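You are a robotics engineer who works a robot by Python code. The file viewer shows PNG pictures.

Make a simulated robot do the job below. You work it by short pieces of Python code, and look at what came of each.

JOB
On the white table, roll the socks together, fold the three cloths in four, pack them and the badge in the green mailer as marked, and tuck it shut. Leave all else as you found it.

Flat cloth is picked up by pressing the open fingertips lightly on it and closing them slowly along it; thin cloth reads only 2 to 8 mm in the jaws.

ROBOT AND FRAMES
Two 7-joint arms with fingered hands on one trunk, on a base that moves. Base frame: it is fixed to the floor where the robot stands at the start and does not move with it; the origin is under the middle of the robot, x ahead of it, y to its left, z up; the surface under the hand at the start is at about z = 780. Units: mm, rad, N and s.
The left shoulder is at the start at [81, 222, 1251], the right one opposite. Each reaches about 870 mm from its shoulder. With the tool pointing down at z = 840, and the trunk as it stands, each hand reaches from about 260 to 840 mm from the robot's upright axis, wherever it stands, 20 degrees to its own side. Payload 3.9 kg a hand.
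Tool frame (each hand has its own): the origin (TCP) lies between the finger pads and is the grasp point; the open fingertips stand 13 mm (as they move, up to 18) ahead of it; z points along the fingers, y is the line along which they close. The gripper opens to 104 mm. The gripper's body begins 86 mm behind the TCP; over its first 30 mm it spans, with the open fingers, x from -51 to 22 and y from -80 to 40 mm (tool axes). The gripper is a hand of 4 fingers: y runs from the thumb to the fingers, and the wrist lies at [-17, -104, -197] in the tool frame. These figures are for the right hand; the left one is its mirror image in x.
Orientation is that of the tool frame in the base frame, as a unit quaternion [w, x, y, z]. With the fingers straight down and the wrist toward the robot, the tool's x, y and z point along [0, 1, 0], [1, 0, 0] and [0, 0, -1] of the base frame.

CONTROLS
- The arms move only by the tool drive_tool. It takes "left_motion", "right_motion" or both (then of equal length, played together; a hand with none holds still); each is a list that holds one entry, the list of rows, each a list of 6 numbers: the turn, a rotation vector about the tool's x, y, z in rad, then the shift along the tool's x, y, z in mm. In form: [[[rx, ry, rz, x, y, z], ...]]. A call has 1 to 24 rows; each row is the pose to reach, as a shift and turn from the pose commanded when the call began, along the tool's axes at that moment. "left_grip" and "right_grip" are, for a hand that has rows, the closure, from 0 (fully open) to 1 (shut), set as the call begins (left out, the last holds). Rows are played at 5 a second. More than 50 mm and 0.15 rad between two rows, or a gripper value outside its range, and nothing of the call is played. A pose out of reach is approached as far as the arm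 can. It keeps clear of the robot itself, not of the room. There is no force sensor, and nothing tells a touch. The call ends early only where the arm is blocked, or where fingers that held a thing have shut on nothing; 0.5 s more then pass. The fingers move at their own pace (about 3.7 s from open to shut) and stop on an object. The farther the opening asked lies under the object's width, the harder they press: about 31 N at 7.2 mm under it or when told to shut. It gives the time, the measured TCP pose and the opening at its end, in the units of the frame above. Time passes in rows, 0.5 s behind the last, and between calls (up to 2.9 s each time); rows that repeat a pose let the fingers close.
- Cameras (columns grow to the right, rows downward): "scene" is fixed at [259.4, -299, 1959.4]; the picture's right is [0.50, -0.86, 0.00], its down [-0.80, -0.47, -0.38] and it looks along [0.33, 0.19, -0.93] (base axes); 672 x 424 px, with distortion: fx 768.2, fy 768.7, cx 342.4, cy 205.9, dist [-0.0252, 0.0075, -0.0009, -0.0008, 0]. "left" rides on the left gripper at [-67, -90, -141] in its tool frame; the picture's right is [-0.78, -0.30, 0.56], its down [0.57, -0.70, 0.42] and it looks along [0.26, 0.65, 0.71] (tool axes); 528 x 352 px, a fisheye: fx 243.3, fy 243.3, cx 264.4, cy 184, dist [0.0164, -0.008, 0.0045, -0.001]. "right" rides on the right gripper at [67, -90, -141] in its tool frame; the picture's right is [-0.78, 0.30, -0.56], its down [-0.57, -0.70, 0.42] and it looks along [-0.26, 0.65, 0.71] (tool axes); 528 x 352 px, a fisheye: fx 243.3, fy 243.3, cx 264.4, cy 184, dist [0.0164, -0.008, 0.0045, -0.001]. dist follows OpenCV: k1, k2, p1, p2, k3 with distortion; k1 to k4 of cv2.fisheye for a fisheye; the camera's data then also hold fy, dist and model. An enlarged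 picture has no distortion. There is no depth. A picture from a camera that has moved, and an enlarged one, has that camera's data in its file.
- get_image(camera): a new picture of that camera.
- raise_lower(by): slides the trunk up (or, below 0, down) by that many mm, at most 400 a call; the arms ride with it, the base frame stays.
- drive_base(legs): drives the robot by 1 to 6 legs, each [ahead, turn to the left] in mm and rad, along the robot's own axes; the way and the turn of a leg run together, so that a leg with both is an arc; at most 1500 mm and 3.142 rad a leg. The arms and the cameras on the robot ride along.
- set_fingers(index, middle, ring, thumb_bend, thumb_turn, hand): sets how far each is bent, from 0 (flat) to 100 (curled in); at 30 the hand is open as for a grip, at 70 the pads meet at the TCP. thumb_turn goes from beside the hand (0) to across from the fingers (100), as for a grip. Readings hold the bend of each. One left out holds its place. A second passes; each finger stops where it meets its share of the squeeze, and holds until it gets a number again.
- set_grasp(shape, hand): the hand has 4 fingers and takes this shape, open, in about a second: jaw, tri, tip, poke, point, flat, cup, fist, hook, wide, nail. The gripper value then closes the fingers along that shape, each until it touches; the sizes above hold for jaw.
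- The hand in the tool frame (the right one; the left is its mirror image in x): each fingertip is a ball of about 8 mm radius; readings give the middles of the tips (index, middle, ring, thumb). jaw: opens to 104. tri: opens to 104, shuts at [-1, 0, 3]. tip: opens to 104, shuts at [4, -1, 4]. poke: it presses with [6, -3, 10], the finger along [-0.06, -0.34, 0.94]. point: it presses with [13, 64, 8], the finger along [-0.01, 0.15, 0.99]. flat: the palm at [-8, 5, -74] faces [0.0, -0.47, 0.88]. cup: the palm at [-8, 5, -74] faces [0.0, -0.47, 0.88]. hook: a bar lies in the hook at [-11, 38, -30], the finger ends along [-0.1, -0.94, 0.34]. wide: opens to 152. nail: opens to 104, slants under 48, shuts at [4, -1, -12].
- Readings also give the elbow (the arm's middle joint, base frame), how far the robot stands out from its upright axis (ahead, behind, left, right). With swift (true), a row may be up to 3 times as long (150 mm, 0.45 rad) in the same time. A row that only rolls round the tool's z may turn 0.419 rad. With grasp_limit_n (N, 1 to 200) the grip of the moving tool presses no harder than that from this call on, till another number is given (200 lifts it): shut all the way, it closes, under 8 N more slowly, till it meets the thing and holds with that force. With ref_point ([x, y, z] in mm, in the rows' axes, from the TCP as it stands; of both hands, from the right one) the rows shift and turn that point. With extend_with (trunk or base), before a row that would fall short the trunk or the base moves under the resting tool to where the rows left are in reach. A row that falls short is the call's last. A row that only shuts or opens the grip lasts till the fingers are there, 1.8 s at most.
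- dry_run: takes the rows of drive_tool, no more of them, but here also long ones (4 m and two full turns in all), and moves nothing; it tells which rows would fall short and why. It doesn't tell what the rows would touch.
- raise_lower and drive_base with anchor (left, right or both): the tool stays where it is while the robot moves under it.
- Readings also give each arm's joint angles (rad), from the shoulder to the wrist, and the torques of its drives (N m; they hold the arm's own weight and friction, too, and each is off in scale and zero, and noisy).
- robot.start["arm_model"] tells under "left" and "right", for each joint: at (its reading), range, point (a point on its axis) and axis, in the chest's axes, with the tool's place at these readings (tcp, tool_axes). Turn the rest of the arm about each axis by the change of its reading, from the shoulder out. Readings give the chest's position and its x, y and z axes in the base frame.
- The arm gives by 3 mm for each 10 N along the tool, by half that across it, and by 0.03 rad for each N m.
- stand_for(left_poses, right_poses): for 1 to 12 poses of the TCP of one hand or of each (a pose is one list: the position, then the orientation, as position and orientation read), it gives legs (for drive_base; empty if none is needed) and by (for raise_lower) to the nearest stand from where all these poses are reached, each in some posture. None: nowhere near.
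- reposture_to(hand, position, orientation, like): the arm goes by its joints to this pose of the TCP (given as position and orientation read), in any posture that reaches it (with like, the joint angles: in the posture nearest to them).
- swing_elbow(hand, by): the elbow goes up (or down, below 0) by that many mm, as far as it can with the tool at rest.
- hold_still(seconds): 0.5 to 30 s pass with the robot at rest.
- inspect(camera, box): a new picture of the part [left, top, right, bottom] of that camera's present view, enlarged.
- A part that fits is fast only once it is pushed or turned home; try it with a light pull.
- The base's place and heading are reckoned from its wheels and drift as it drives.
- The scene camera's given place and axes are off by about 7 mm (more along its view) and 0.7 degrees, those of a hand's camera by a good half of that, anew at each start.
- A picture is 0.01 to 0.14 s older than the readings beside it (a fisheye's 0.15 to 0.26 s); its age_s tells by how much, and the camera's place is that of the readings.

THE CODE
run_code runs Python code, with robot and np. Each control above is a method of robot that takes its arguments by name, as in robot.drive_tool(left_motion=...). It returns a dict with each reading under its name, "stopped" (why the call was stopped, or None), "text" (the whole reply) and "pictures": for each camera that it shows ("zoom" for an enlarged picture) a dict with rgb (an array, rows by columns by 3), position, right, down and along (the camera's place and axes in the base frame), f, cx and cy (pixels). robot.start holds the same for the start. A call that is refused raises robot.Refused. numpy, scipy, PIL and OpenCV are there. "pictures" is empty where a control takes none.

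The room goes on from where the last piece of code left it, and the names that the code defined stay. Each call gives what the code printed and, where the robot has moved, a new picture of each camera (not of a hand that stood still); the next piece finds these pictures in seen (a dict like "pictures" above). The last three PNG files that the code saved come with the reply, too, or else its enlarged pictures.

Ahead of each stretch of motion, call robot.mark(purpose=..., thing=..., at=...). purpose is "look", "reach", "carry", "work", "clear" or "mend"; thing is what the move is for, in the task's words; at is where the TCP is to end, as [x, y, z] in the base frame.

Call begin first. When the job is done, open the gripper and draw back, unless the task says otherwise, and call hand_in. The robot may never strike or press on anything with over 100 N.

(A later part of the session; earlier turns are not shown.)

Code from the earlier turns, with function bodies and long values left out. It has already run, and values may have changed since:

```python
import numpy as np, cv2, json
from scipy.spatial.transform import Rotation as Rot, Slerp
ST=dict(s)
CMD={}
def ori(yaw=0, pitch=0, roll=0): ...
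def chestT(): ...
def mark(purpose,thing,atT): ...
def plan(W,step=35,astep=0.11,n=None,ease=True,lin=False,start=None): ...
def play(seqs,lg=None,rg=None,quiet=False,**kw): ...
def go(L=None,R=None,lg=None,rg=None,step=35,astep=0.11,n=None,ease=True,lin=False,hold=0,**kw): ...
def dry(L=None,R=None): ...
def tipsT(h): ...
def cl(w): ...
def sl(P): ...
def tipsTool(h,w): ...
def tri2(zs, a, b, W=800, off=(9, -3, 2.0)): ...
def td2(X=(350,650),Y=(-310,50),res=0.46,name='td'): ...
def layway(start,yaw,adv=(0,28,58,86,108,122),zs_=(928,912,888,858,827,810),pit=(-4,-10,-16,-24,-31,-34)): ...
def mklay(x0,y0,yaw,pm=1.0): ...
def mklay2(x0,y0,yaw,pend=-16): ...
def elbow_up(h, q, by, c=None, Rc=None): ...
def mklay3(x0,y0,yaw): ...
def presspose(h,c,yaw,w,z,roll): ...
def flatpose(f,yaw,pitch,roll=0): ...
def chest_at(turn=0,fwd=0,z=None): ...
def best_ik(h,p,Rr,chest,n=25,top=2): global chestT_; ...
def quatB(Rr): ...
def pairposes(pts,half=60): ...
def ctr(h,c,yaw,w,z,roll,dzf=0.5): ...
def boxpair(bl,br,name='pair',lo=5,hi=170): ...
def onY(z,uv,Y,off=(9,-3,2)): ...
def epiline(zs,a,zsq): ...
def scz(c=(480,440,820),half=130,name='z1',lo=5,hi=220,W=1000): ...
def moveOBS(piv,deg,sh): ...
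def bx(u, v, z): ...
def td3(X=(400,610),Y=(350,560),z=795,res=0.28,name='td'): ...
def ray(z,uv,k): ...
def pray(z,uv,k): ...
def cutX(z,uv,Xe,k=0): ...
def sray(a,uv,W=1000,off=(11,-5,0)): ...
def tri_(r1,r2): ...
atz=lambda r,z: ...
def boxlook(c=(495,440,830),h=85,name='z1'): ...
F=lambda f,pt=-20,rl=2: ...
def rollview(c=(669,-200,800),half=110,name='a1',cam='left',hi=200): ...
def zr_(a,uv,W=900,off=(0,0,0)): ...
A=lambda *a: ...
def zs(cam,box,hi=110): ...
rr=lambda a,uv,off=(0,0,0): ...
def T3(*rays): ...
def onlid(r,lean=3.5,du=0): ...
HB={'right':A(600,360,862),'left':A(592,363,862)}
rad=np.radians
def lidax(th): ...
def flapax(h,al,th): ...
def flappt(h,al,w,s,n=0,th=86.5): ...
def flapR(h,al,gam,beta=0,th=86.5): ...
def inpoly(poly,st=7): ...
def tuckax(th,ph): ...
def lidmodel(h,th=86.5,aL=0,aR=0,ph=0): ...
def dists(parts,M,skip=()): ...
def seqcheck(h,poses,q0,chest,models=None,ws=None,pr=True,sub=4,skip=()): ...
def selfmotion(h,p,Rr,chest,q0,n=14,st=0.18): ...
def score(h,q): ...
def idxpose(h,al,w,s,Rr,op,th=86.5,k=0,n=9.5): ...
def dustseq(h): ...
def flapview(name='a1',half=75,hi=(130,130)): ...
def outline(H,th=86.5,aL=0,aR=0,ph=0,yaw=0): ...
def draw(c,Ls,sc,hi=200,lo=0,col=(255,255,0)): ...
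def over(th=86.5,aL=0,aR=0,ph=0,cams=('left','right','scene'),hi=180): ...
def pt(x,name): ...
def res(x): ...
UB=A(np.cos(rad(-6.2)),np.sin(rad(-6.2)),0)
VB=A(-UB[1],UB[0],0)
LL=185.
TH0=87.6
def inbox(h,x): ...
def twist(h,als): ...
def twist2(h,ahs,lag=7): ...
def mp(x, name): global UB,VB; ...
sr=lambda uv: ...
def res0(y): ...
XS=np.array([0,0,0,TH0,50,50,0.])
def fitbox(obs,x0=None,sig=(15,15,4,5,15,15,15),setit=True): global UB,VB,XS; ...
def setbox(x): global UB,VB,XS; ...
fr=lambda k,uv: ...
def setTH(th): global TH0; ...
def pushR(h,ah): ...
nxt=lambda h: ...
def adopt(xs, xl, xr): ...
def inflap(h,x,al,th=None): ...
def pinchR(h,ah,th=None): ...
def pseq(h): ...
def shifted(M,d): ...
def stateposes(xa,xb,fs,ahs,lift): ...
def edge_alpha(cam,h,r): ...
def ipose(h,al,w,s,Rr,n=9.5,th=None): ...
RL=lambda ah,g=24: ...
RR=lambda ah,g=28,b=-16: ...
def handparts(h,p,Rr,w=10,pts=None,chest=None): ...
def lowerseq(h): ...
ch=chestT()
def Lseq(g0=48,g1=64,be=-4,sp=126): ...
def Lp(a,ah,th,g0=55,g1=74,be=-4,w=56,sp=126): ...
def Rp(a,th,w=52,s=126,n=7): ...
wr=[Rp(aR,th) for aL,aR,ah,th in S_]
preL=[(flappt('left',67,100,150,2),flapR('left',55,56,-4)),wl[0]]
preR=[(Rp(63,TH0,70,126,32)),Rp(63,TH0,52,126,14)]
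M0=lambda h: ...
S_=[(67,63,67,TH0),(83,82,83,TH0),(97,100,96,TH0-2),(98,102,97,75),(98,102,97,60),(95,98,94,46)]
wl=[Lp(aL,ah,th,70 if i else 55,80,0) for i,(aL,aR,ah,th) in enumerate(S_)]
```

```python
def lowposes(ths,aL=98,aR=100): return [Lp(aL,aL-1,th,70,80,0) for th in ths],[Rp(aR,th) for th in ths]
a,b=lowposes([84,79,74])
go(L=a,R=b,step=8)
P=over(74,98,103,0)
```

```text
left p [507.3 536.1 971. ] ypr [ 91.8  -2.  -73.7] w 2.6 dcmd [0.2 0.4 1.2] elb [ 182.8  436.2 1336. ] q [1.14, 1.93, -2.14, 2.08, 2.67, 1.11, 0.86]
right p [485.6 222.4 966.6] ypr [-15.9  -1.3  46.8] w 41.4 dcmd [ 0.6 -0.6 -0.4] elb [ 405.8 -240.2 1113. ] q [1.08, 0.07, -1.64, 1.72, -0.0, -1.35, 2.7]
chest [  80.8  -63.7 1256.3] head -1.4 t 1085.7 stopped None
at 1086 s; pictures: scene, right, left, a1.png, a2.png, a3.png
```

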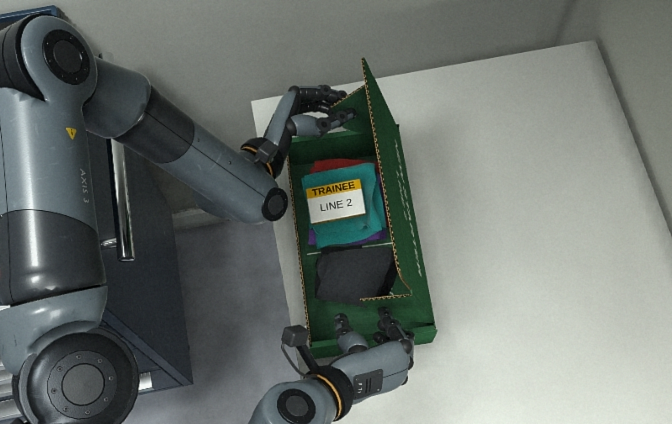

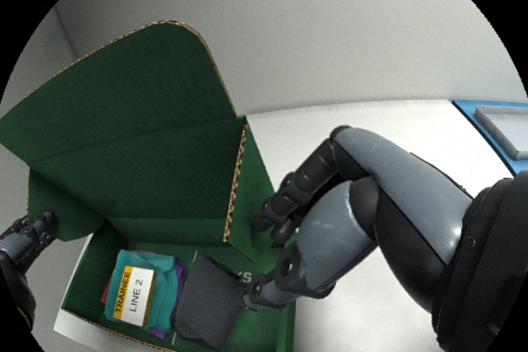

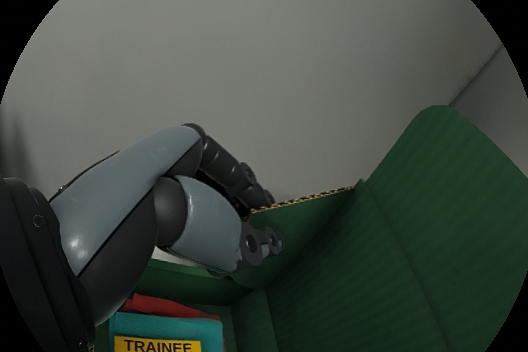

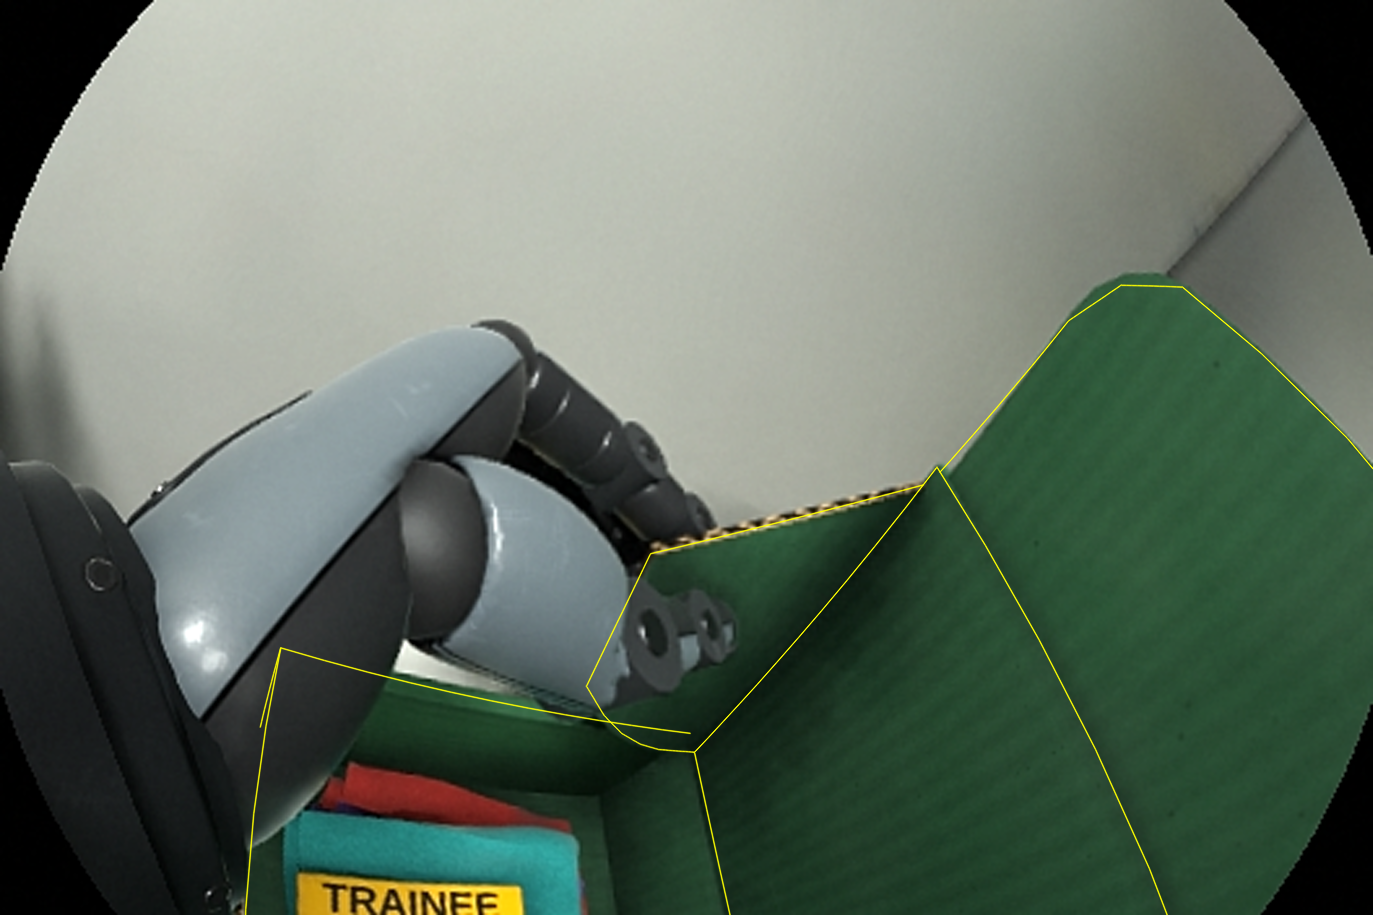

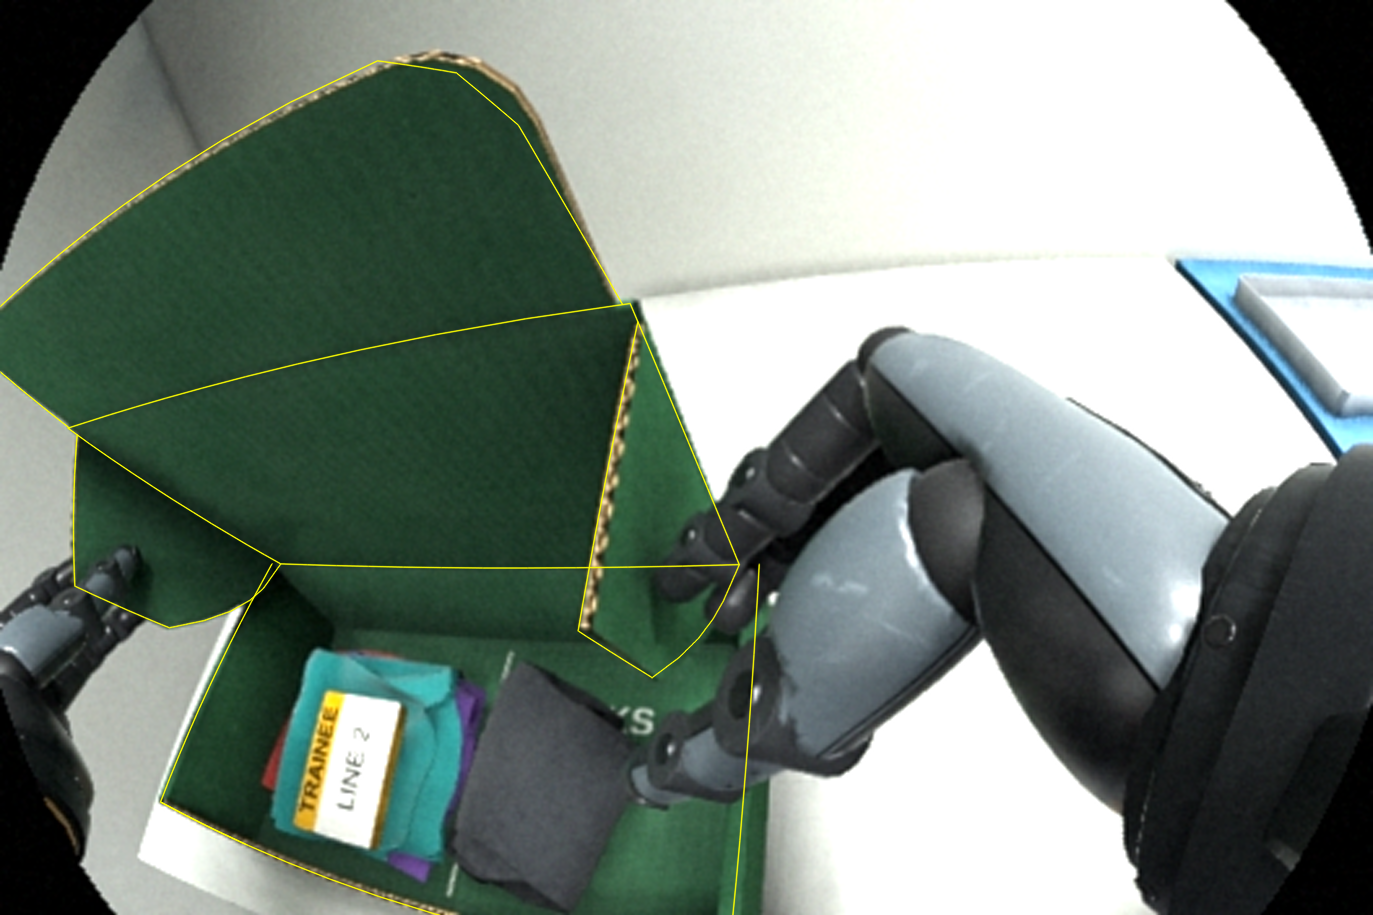

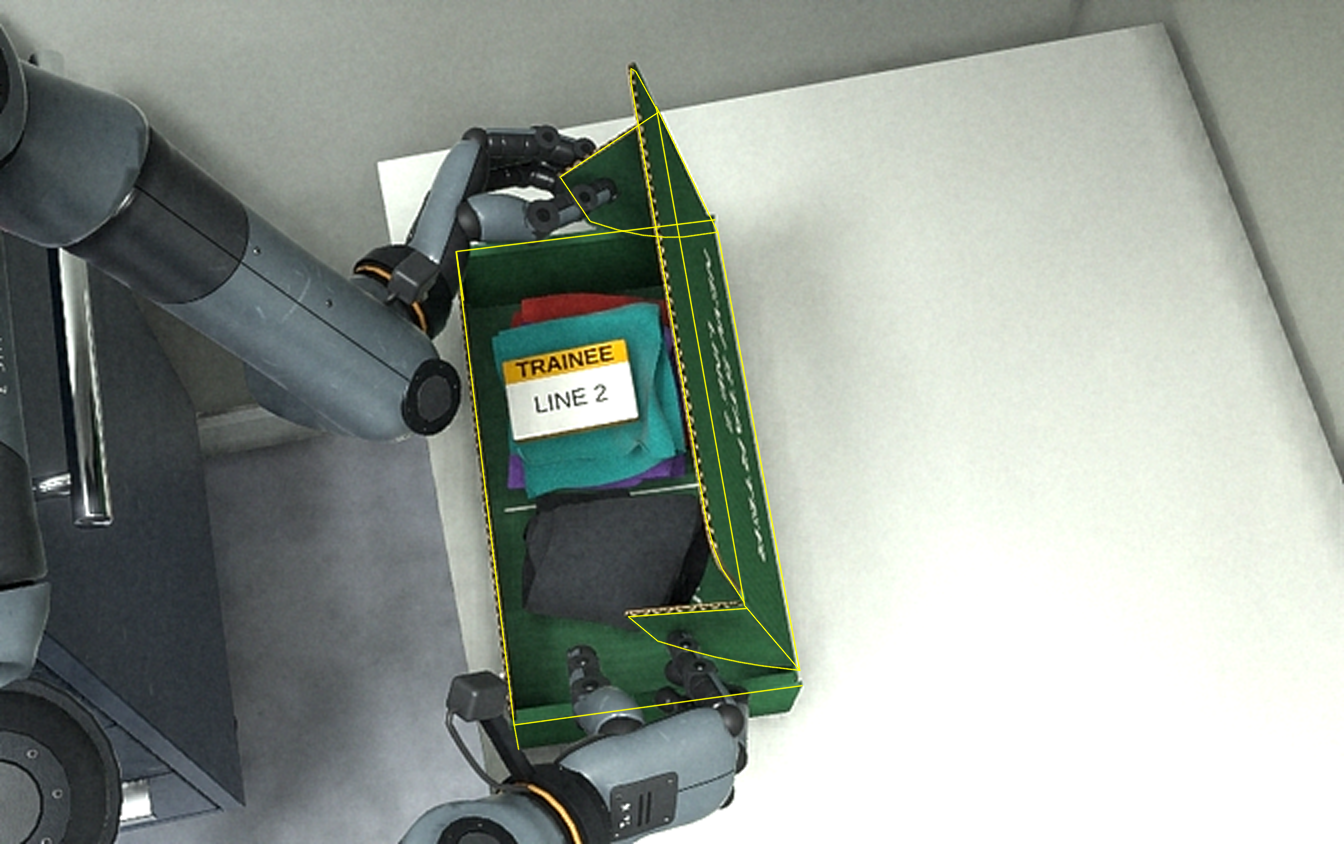

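```python
a,b=lowposes([67,60,53]); a.append(Lp(96,95,46,70,80,0)); b.append(Rp(98,46))
t=dry(L=a,R=b)
go(L=a,R=b,step=9)
P=over(46,96,100,0)
```

```text
every row is in reach
left fingertips at the last pose, as now bent (base frame): [[726.0, 9.0, 922.0], [724.0, 13.0, 904.0], [718.0, 16.0, 886.0], [712.0, 2.0, 917.0]]
right fingertips at the last pose, as now bent (base frame): [[473.0, -186.0, 916.0], [462.0, -192.0, 903.0], [447.0, -194.0, 891.0], [439.0, -142.0, 907.0]]
left p [466.6 541.5 917.3] ypr [ 88.5  -3.8 -80.1] w 2.1 dcmd [-1.3  0.4  1.4] elb [ 223.8  440.3 1289.1] q [0.86, 1.7, -2.13, 1.93, 2.48, 1.34, 1.21]
right p [445.7 224.9 913.8] ypr [-13.2  -0.   50.3] w 41.7 dcmd [ 0.5  0.3 -0.2] elb [ 356.9 -250.1 1050.9] q [0.81, 0.04, -1.69, 1.62, -0.3, -1.25, 2.68]
chest [  80.4  -63.8 1256.5] head -1.4 t 1087.9 stopped None
at 1088 s; pictures: scene, right, left, a1.png, a2.png, a3.png
```

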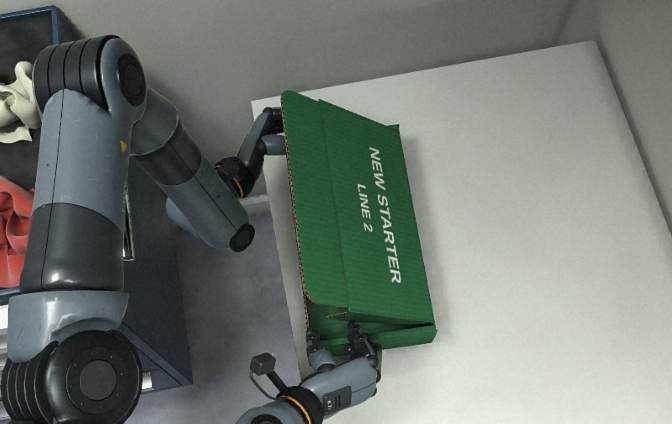

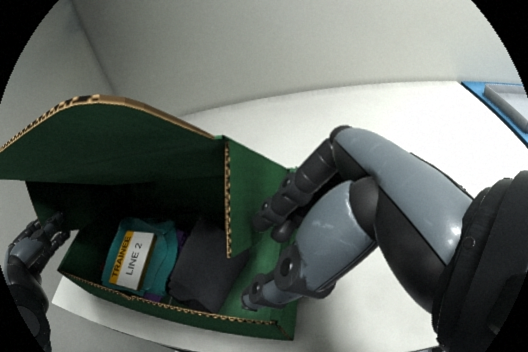

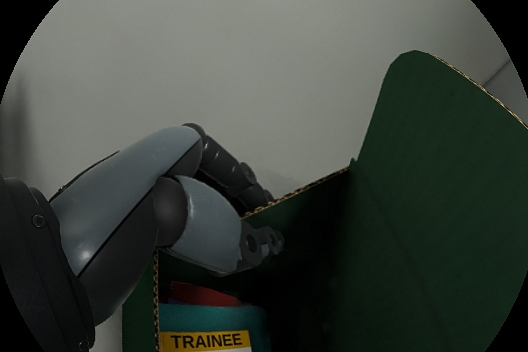

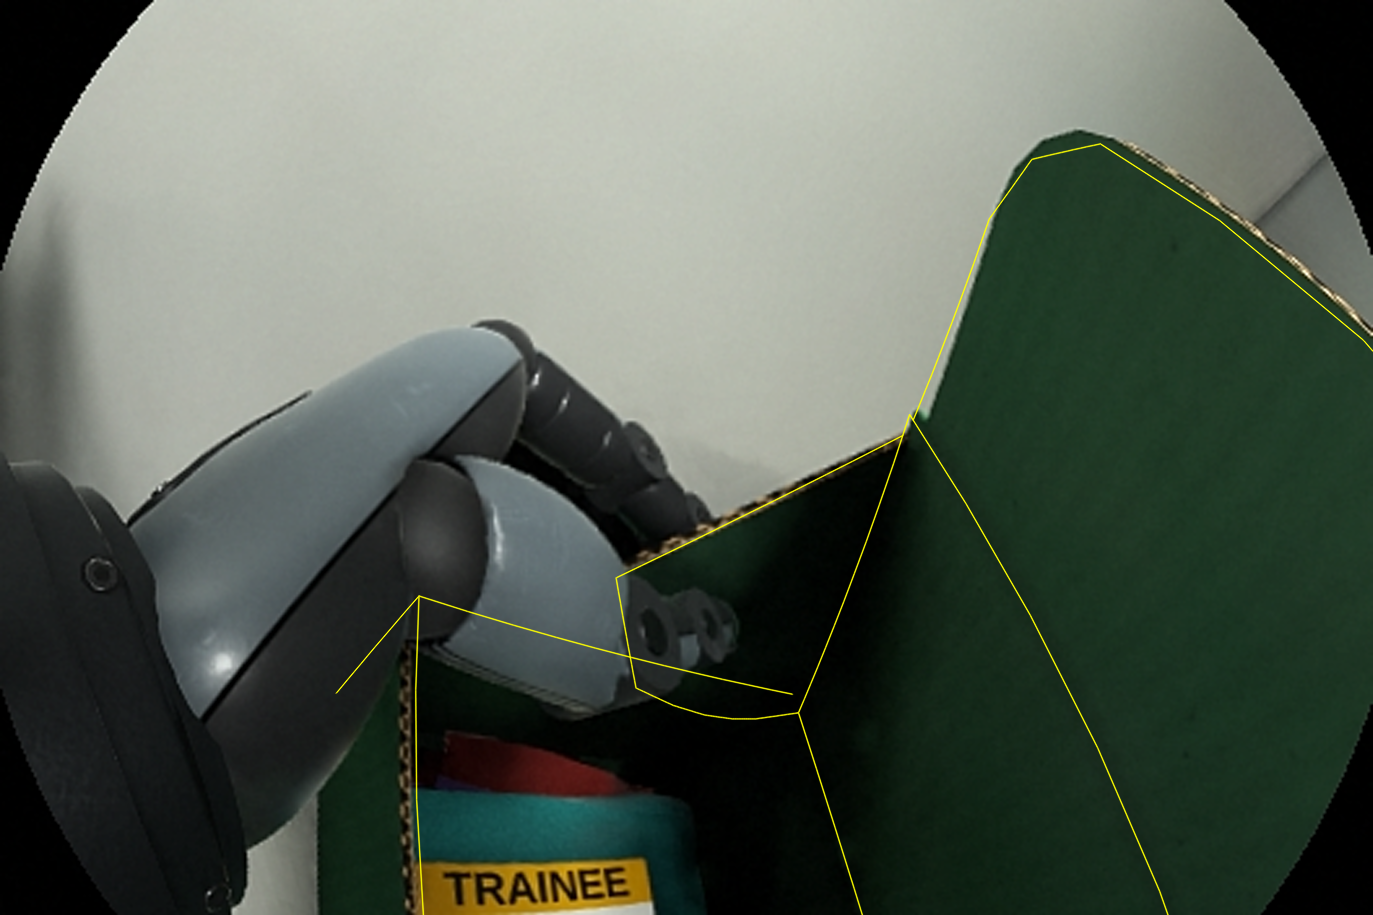

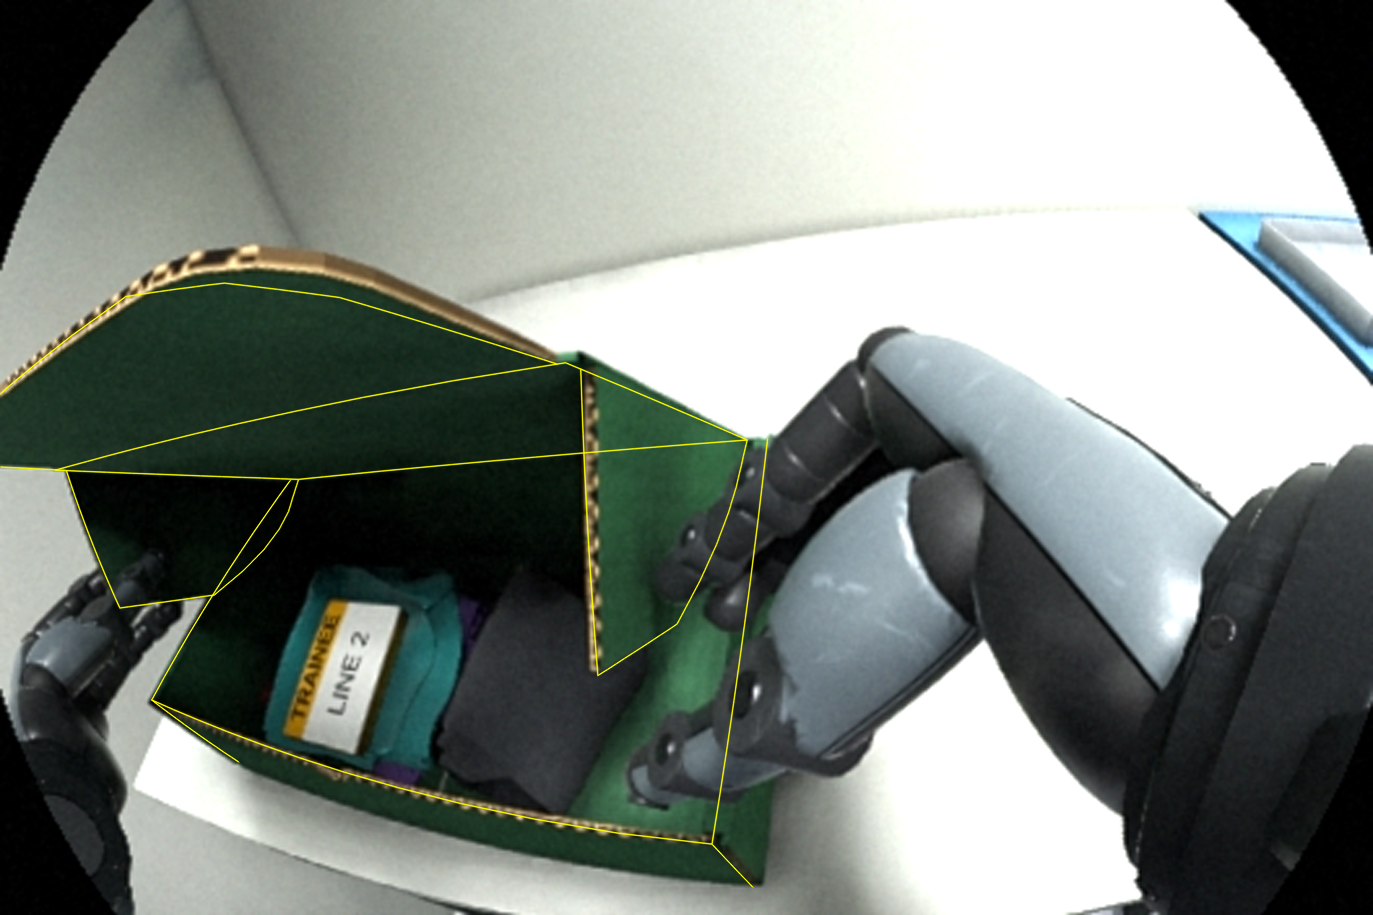

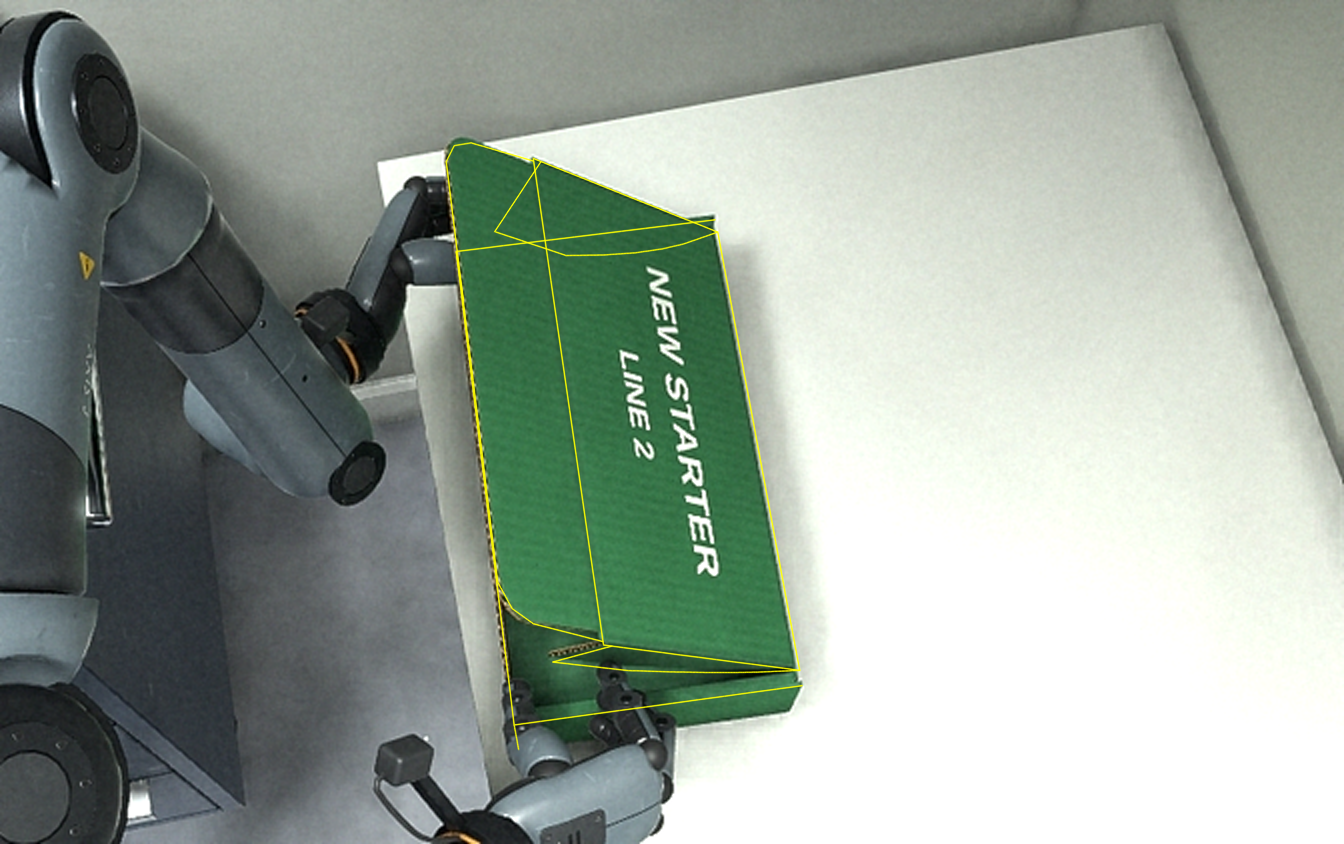

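```python
from scipy.optimize import brentq
setTH(47); XS[3:7]=[47,96,98,0]
BYAW=np.degrees(np.arctan2(UB[1],UB[0])); print(BYAW)
def tuckpt(h,th,ph,t,v,n=9.5):
    es,no=lidax(th); et,mt=tuckax(th,ph); return HB[h]+LL*es+v*VB+t*et+n*mt
def inlid(h,x,th): es,no=lidax(th); d=x-HB[h]; return np.array([d@es,d@VB,d@no])
YR,RR_,VT=10,20,-118
def onehand(th,ph,t,g,pitch=None,gap=9.5,v=VT,n=9.5):
    T=tuckpt('right',th,ph,t,v,n); tp=tipsTool('right',g)
    def pose(p): R=ori(BYAW+YR,0,RR_); R=Rot.from_rotvec(-VB*rad(p)).as_matrix()@R; return T-R@tp[3],R
    def f(p):
        P_,R=pose(p); return min(inlid('right',P_+R@tp[k],th)[2] for k in range(3))-gap
    if pitch is None: pitch=brentq(f,-45,60)
    P_,R=pose(pitch); return (P_,R),pitch,np.round([inlid('right',P_+R@tp[k],th) for k in range(3)]).tolist()
T1=[(47,0,67,94,-8,32),(47,0,67,94,-8,9.5),(47,23,63,94,-9,9.5),(47,46,58.5,94,-10,9.5),(47,67,54,94,None,9.5)]
wT1=[]
for th,ph,t,g,p,n in T1:
    o=onehand(th,ph,t,g,p,gap=11,n=n); wT1.append(o[0]); print(ph,round(o[1]),o[2])
T3=[(41,85,52,83),(35,101,50,72),(29,114,48,62),(20,114,48,62)]
wT3=[]
for th,ph,t,g in T3:
    o=onehand(th,ph,t,g); wT3.append(o[0]); print(th,ph,round(o[1]),o[2])
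p0,R0_=CMD['right']
via=[(p0-38*VB+[0,0,18],R0_),(p0-48*VB+[0,0,105]+10*UB,ori(BYAW+0,-3,38)),(wT1[0][0]-55*VB+[0,0,12],ori(BYAW+7,-7,26))]
sq=plan({'right':via+wT1[:1]},step=30)['right']
ch=chestT()
seqcheck('right',sq+wT1[1:]+wT3,ST['right_joint angles'],ch,[lidmodel('right',47,96,92,0)]*len(sq)+[lidmodel('right',a[0],96,92,a[1]) for a in T1[1:]+T3],[(min(94,6*i),max(80,min(94,6*i))) for i in range(len(sq))]+[94]*4+[a[3] for a in T3],sub=2)
t=dry(R=via+wT1+wT3)
pl=handparts('left',*CMD['left'],3)
for ph in(40,55,67,75,85): print(ph,dists(pl,{'tuck':lidmodel('left',47,96,92,ph)['tuck']}))
```

```text
-5.149778791780316
0 -8 [[171.0, -91.0, 102.0], [163.0, -109.0, 98.0], [159.0, -130.0, 97.0]]
0 -8 [[171.0, -91.0, 79.0], [163.0, -109.0, 75.0], [159.0, -130.0, 74.0]]
23 -9 [[164.0, -91.0, 52.0], [157.0, -109.0, 48.0], [152.0, -130.0, 47.0]]
46 -10 [[149.0, -91.0, 31.0], [141.0, -109.0, 27.0], [137.0, -130.0, 26.0]]
67 -13 [[128.0, -91.0, 17.0], [121.0, -109.0, 12.0], [117.0, -130.0, 11.0]]
41 85 0 [[128.0, -93.0, 14.0], [120.0, -111.0, 10.0], [116.0, -132.0, 10.0]]
35 101 11 [[128.0, -94.0, 13.0], [120.0, -113.0, 10.0], [116.0, -133.0, 9.0]]
29 114 21 [[128.0, -96.0, 12.0], [120.0, -115.0, 10.0], [115.0, -135.0, 10.0]]
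20 114 30 [[128.0, -96.0, 12.0], [120.0, -115.0, 10.0], [115.0, -135.0, 10.0]]
0 [443. 206. 919.] [-13.  -0.  50.] err 0 mg 0.33 7 [0.81, 0.11, -1.69, 1.71, -0.31, -1.27, 2.67] {'lid': (33, 'index2'), 'dustR': (12, 'index')}
1 [442. 186. 934.] [-13.  -0.  50.] err 0 mg 0.37 7 [0.81, 0.18, -1.68, 1.82, -0.3, -1.31, 2.64] {'dustR': (32, 'index')}
2 [443. 180. 960.] [-10.  -1.  46.] err 0 mg 0.49 7 [0.87, 0.21, -1.62, 1.92, -0.16, -1.35, 2.51] {'lid': (38, 'index'), 'dustR': (36, 'index')}
3 [447. 177. 993.] [-7. -2. 42.] err 0 mg 0.51 4 [0.93, 0.22, -1.53, 2.0, 0.01, -1.41, 2.38] {}
4 [ 451.  176. 1022.] [-5. -3. 38.] err 0 mg 0.47 4 [0.99, 0.21, -1.44, 2.05, 0.17, -1.47, 2.27] {}
5 [ 463.  187. 1049.] [-2. -4. 33.] err 0 mg 0.5 6 [1.08, 0.17, -1.34, 2.0, 0.35, -1.51, 2.15] {}
6 [ 477.  209. 1071.] [ 0. -6. 29.] err 0 mg 0.48 6 [1.18, 0.09, -1.25, 1.88, 0.51, -1.53, 2.03] {}
7 [ 483.  232. 1075.] [ 2. -7. 25.] err 0 mg 0.41 2 [1.25, 0.01, -1.22, 1.75, 0.6, -1.53, 1.95] {'tuck': (38, 'thumbtip')}
8 [ 486.  261. 1071.] [ 4. -8. 23.] err 0 mg 0.32 2 [1.32, -0.08, -1.21, 1.59, 0.65, -1.49, 1.89] {'tuck': (34, 'thumbtip')}
9 [ 487.  278. 1063.] [ 5. -8. 21.] err 0 mg 0.26 2 [1.35, -0.14, -1.22, 1.49, 0.67, -1.46, 1.86] {'tuck': (28, 'thumbtip')}
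10 [ 470.  280. 1048.] [ 5. -8. 21.] err 0 mg 0.25 2 [1.33, -0.15, -1.26, 1.52, 0.65, -1.46, 1.9] {'tuck': (2, 'thumbtip')}
11 [ 455.  281. 1026.] [ 5. -9. 22.] err 0 mg 0.24 2 [1.29, -0.17, -1.31, 1.52, 0.62, -1.45, 1.93] {'lid': (39, 'ring'), 'tuck': (2, 'thumbtip')}
12 [ 451.  282. 1001.] [  5. -10.  22.] err 0 mg 0.23 2 [1.25, -0.17, -1.35, 1.51, 0.61, -1.41, 1.95] {'lid': (18, 'ring'), 'dustR': (32, 'ring'), 'tuck': (2, 'thumbtip')}
13 [455. 281. 979.] [  5. -12.  22.] err 0 mg 0.23 2 [1.22, -0.17, -1.37, 1.47, 0.63, -1.35, 1.94] {'lid': (4, 'ring'), 'dustR': (22, 'ring2'), 'tuck': (2, 'thumbtip')}
14 [446. 281. 957.] [ 5. -0. 20.] err 0 mg 0.21 2 [1.23, -0.19, -1.53, 1.48, 0.42, -1.37, 2.06] {'lid': (2, 'ring'), 'dustR': (19, 'ring2'), 'tuck': (2, 'thumbtip')}
15 [443. 280. 938.] [ 5. 11. 18.] err 0 mg 0.16 2 [1.25, -0.24, -1.68, 1.43, 0.26, -1.41, 2.17] {'lid': (2, 'ring'), 'dustR': (18, 'ring2'), 'tuck': (2, 'thumbtip')}
16 [440. 280. 921.] [ 6. 21. 16.] err 0 mg 0.1 2 [1.25, -0.31, -1.81, 1.36, 0.15, -1.46, 2.25] {'lid': (2, 'ring'), 'dustR': (18, 'ring2'), 'tuck': (2, 'thumbtip'), 'box': (36, 'thumbtip')}
17 [433. 280. 899.] [ 6. 29. 14.] err 0 mg 0.03 2 [0.99, -0.37, -1.86, 1.19, -0.19, -1.48, 2.15] {'lid': (2, 'ring'), 'dustR': (18, 'ring2'), 'tuck': (1, 'thumbtip'), 'box': (8, 'thumbtip')}
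right hand would fall short: row 11, 12 (row 11: the arm would meet the robot's body; short by 17.0 mm and 0.175 rad; no clear posture reaches the last pose from here; it does with the base -100.0 mm ahead and 0.0 to the left and the trunk moved by -150.0; it does with the tool turned by [0.227, 0.035, 0.14] rad about the base axes; with extend_with the robot looks for a place from which the rows are in reach)
right fingertips at the last pose, as now bent (base frame): [[508.0, -137.0, 899.0], [496.0, -151.0, 896.0], [481.0, -162.0, 892.0], [464.0, -115.0, 870.0]]
40 {'tuck': (24, 'cam')}
55 {'tuck': (29, 'cam')}
67 {'tuck': (23, 'thumb3')}
75 {'tuck': (14, 'thumb3')}
85 {'tuck': (5, 'thumb3')}
at 1088 s; pictures: scene
```

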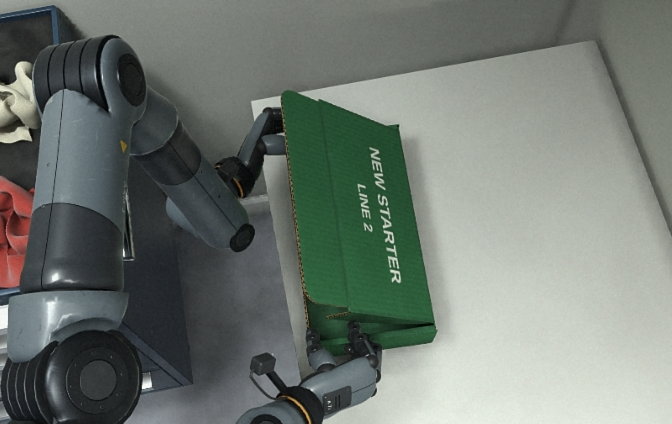

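```python
def two_pt(Tb,Fb,roll,k=2,h='right'):
    # pose and opening with the thumb's ball at Tb and finger k's ball at Fb; roll: lean of the hand to its own side
    D=np.linalg.norm(Fb-Tb); g=brentq(lambda g:np.linalg.norm(tipsTool(h,g)[k]-tipsTool(h,g)[3])-D,0,130); tp=tipsTool(h,g)
    a=(tp[k]-tp[3])/D; b=(Fb-Tb)/D
    R1=Rot.align_vectors([b],[a])[0].as_matrix()
    best=min(np.arange(-180,180,0.25),key=lambda q:(lambda R:abs(np.degrees(np.arcsin(R[2,0]*(1 if h=='right' else -1)))-roll)+(1e3 if R[2,2]>0 else 0))(Rot.from_rotvec(b*rad(q)).as_matrix()@R1))
    R=Rot.from_rotvec(b*rad(best)).as_matrix()@R1
    return (Tb-R@tp[3],R),g
def lidpt(h,th,s,v,n=9.5): es,no=lidax(th); return HB[h]+s*es+v*VB+n*no
def mk(VT,VF,roll,SF=119):
    T1=[(47,0,67,32,76),(47,0,67,9.5,62),(47,23,63,9.5,44),(47,46,58.5,9.5,24),(47,67,54,9.5,11)]
    out=[]
    (pe,Re),g0=two_pt(tuckpt('right',47,67,54,VT),lidpt('right',47,SF,VF,11),roll)
    tp=tipsTool('right',g0)
    for (th,ph,t,n,_),dp in zip(T1,(5,5,4,2,0)):
        R=Rot.from_rotvec(-VB*rad(dp)).as_matrix()@Re; out.append(((tuckpt('right',th,ph,t,VT,n)-R@tp[3],R),g0,th,ph))
    for th,ph,t in [(41,85,52),(35,101,50),(29,114,48),(24.5,114,48),(20,114,48)]:
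        o,g=two_pt(tuckpt('right',th,ph,t,VT),lidpt('right',th,SF,VF),roll); out.append((o,g,th,ph))
    return out
for VT,VF,roll in((-126,-112,22),(-126,-104,24)):
    S=mk(VT,VF,roll); print(VT,VF,roll,[round(s[1]) for s in S])
    via=[(p0-38*VB+[0,0,18],R0_),(p0-50*VB+[0,0,105]+10*UB,ori(BYAW+8,-3,38)),(S[0][0][0]-60*VB+[0,0,12],Slerp([0,1],Rot.from_matrix([R0_,S[0][0][1]]))(0.85).as_matrix())]
    r_=seqcheck('right',via+[s[0] for s in S],ST['right_joint angles'],ch,[lidmodel('right',47,96,92,0)]*3+[lidmodel('right',s[2],96,92,s[3]) for s in S],[(10,80),50,90]+[s[1] for s in S],sub=4)
    t=dry(R=via+[s[0] for s in S])
```

```text
-126 -112 22 [92, 92, 92, 92, 92, 81, 69, 59, 59, 59]
0 [442. 187. 932.] [-13.  -0.  50.] err 0 mg 0.35 7 [0.81, 0.17, -1.69, 1.81, -0.31, -1.3, 2.65] {'dustR': (32, 'index')}
1 [ 451.  174. 1019.] [ 3. -3. 38.] err 0 mg 0.44 4 [1.04, 0.3, -1.46, 2.08, 0.23, -1.31, 2.21] {}
2 [ 478.  223. 1076.] [14. -5. 25.] err 0 mg 0.54 2 [1.34, 0.14, -1.27, 1.84, 0.71, -1.35, 1.84] {}
3 [ 483.  283. 1064.] [18. -7. 20.] err 0 mg 0.34 2 [1.45, -0.06, -1.27, 1.51, 0.84, -1.27, 1.68] {'tuck': (24, 'thumbtip')}
4 [ 467.  285. 1049.] [18. -7. 20.] err 0 mg 0.33 2 [1.43, -0.08, -1.31, 1.54, 0.8, -1.27, 1.73] {'tuck': (2, 'thumbtip')}
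5 [ 452.  286. 1027.] [19. -8. 21.] err 0 mg 0.31 2 [1.4, -0.09, -1.35, 1.55, 0.77, -1.26, 1.77] {'lid': (37, 'middle'), 'tuck': (2, 'thumbtip')}
6 [ 447.  286. 1001.] [ 19. -10.  22.] err 0 mg 0.3 2 [1.35, -0.1, -1.39, 1.52, 0.77, -1.22, 1.77] {'lid': (15, 'middle'), 'tuck': (2, 'thumbtip')}
7 [451. 286. 980.] [ 19. -12.  23.] err 0 mg 0.3 2 [1.32, -0.1, -1.41, 1.48, 0.77, -1.17, 1.75] {'lid': (2, 'middle'), 'dustR': (38, 'ring2'), 'tuck': (2, 'thumbtip')}
8 [442. 286. 958.] [21.  1. 22.] err 0 mg 0.32 2 [1.29, -0.09, -1.57, 1.55, 0.45, -1.12, 1.92] {'lid': (0, 'middle'), 'dustR': (31, 'palm'), 'tuck': (2, 'thumbtip')}
9 [437. 285. 940.] [24. 15. 23.] err 0 mg 0.34 2 [1.23, -0.06, -1.72, 1.56, 0.09, -1.05, 2.07] {'lid': (0, 'index'), 'dustR': (22, 'thumb3'), 'tuck': (2, 'thumbtip')}
10 [433. 284. 924.] [28. 26. 25.] err 0 mg 0.37 2 [1.17, -0.03, -1.83, 1.5, -0.28, -0.96, 2.23] {'lid': (0, 'middle'), 'dustR': (12, 'thumb3'), 'tuck': (2, 'thumbtip'), 'box': (36, 'thumbtip')}
11 [429. 283. 913.] [29. 32. 26.] err 0 mg 0.36 2 [1.12, -0.04, -1.88, 1.44, -0.48, -0.94, 2.35] {'lid': (1, 'middle'), 'dustR': (11, 'thumb3'), 'tuck': (1, 'thumbtip'), 'box': (22, 'thumbtip')}
12 [425. 282. 902.] [30. 37. 28.] err 0 mg 0.35 2 [1.08, -0.05, -1.92, 1.36, -0.68, -0.93, 2.49] {'lid': (2, 'middle'), 'dustR': (10, 'thumb3'), 'tuck': (1, 'thumbtip'), 'box': (8, 'thumbtip')}
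every row is in reach
right fingertips at the last pose, as now bent (base frame): [[501.0, -125.0, 904.0], [499.0, -142.0, 899.0], [494.0, -158.0, 891.0], [458.0, -123.0, 867.0]]
-126 -104 24 [94, 94, 94, 94, 94, 82, 71, 61, 61, 61]
0 [442. 187. 932.] [-13.  -0.  50.] err 0 mg 0.35 7 [0.81, 0.17, -1.69, 1.81, -0.31, -1.3, 2.65] {'dustR': (32, 'index')}
1 [ 451.  174. 1019.] [ 3. -3. 38.] err 0 mg 0.44 4 [1.04, 0.3, -1.46, 2.08, 0.23, -1.31, 2.21] {}
2 [ 477.  227. 1077.] [17. -5. 26.] err 0 mg 0.56 2 [1.34, 0.16, -1.28, 1.84, 0.72, -1.28, 1.8] {}
3 [ 482.  287. 1065.] [22. -7. 22.] err 0 mg 0.36 2 [1.45, -0.04, -1.28, 1.52, 0.86, -1.21, 1.63] {'tuck': (24, 'thumbtip')}
4 [ 466.  288. 1049.] [22. -7. 22.] err 0 mg 0.35 2 [1.43, -0.06, -1.31, 1.54, 0.82, -1.21, 1.68] {'tuck': (2, 'thumbtip')}
5 [ 451.  289. 1027.] [22. -7. 23.] err 0 mg 0.33 2 [1.39, -0.07, -1.36, 1.55, 0.78, -1.19, 1.72] {'lid': (37, 'middle'), 'tuck': (2, 'thumbtip')}
6 [ 446.  290. 1002.] [22. -9. 23.] err 0 mg 0.32 2 [1.35, -0.08, -1.39, 1.53, 0.77, -1.15, 1.73] {'lid': (14, 'middle'), 'tuck': (2, 'thumbtip')}
7 [450. 289. 980.] [ 23. -11.  24.] err 0 mg 0.32 2 [1.32, -0.09, -1.42, 1.49, 0.78, -1.1, 1.71] {'lid': (1, 'middle'), 'tuck': (2, 'thumbtip')}
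8 [441. 289. 959.] [25.  2. 24.] err 0 mg 0.34 2 [1.26, -0.06, -1.57, 1.56, 0.43, -1.03, 1.87] {'lid': (0, 'middle'), 'dustR': (30, 'thumb3'), 'tuck': (2, 'thumbtip')}
9 [436. 288. 940.] [28. 15. 25.] err 0 mg 0.37 2 [1.18, -0.03, -1.69, 1.56, 0.05, -0.94, 2.0] {'lid': (0, 'middle'), 'dustR': (18, 'thumb3'), 'tuck': (2, 'thumbtip')}
10 [433. 286. 925.] [33. 27. 27.] err 0 mg 0.41 2 [1.07, 0.01, -1.76, 1.48, -0.38, -0.79, 2.17] {'lid': (0, 'middle'), 'dustR': (7, 'thumb3'), 'tuck': (2, 'thumb3'), 'box': (36, 'thumbtip')}
11 [428. 286. 914.] [34. 32. 28.] err 0 mg 0.42 2 [1.0, 0.02, -1.78, 1.41, -0.61, -0.74, 2.29] {'lid': (1, 'middle'), 'dustR': (6, 'thumb3'), 'tuck': (1, 'thumbtip'), 'box': (22, 'thumbtip')}
12 [424. 285. 902.] [35. 37. 31.] err 0 mg 0.42 2 [0.95, 0.02, -1.79, 1.32, -0.9, -0.68, 2.49] {'lid': (2, 'ring'), 'dustR': (5, 'thumb3'), 'tuck': (0, 'thumb2'), 'box': (8, 'thumbtip')}
every row is in reach
right fingertips at the last pose, as now bent (base frame): [[502.0, -122.0, 905.0], [502.0, -139.0, 899.0], [498.0, -156.0, 890.0], [459.0, -124.0, 867.0]]
at 1088 s; pictures: scene
```

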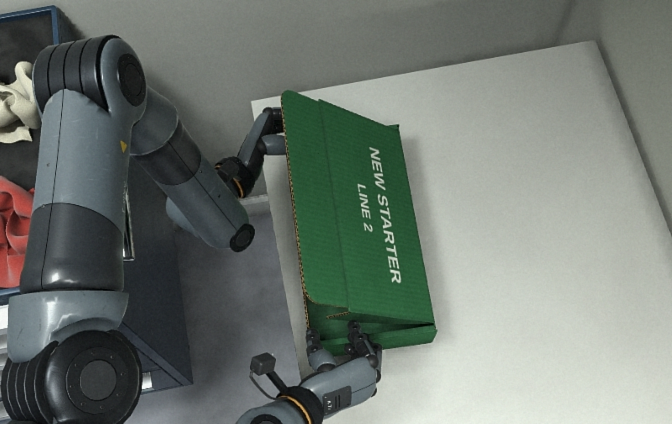

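```python
VT,VF,ROLL=-126,-112,22
S=mk(VT,VF,ROLL)
via=[(p0-38*VB+[0,0,18],R0_),(p0-50*VB+[0,0,105]+10*UB,ori(BYAW+8,-3,38)),(S[0][0][0]-60*VB+[0,0,12],Slerp([0,1],Rot.from_matrix([R0_,S[0][0][1]]))(0.85).as_matrix())]
sq=plan({'right':via+[S[0][0]]},n=16)['right']
r_=seqcheck('right',sq,ST['right_joint angles'],ch,[lidmodel('right',47,96,92,0)]*16,[(min(92,6*i),max(80,min(92,6*i))) for i in range(16)],sub=1,pr=False)
print([min(v[0] for v in dists(r[3],lidmodel('right',47,96,92,0)).values()) for r in r_])
mark('reach','green mailer',S[0][0][0])
play({'right':sq},rg=cl(S[0][1]),grasp_limit_n=25)
P=over(47,96,92,0)
print([inlid('right',t,47).round().tolist() for t in tipsT('right')])
```

```text
[7, 27, 33, 36, 37, 40, 45, 52, 58, 53, 49, 46, 41, 35, 30, 25]
right p [ 483.4  283.4 1063.9] ypr [18.3 -7.  20.5] w 91.8 dcmd [ 0.4  0.3 -0.4] elb [ 432.2 -174.  1231. ] q [1.51, -0.04, -1.31, 1.52, 0.88, -1.23, 1.73]
chest [  80.6  -63.3 1256.3] head -1.4 t 1091.5 stopped None
[[180.0, -72.0, 94.0], [169.0, -93.0, 94.0], [160.0, -114.0, 97.0], [252.0, -126.0, 32.0]]
at 1092 s; pictures: scene, right, a1.png, a2.png, a3.png
```

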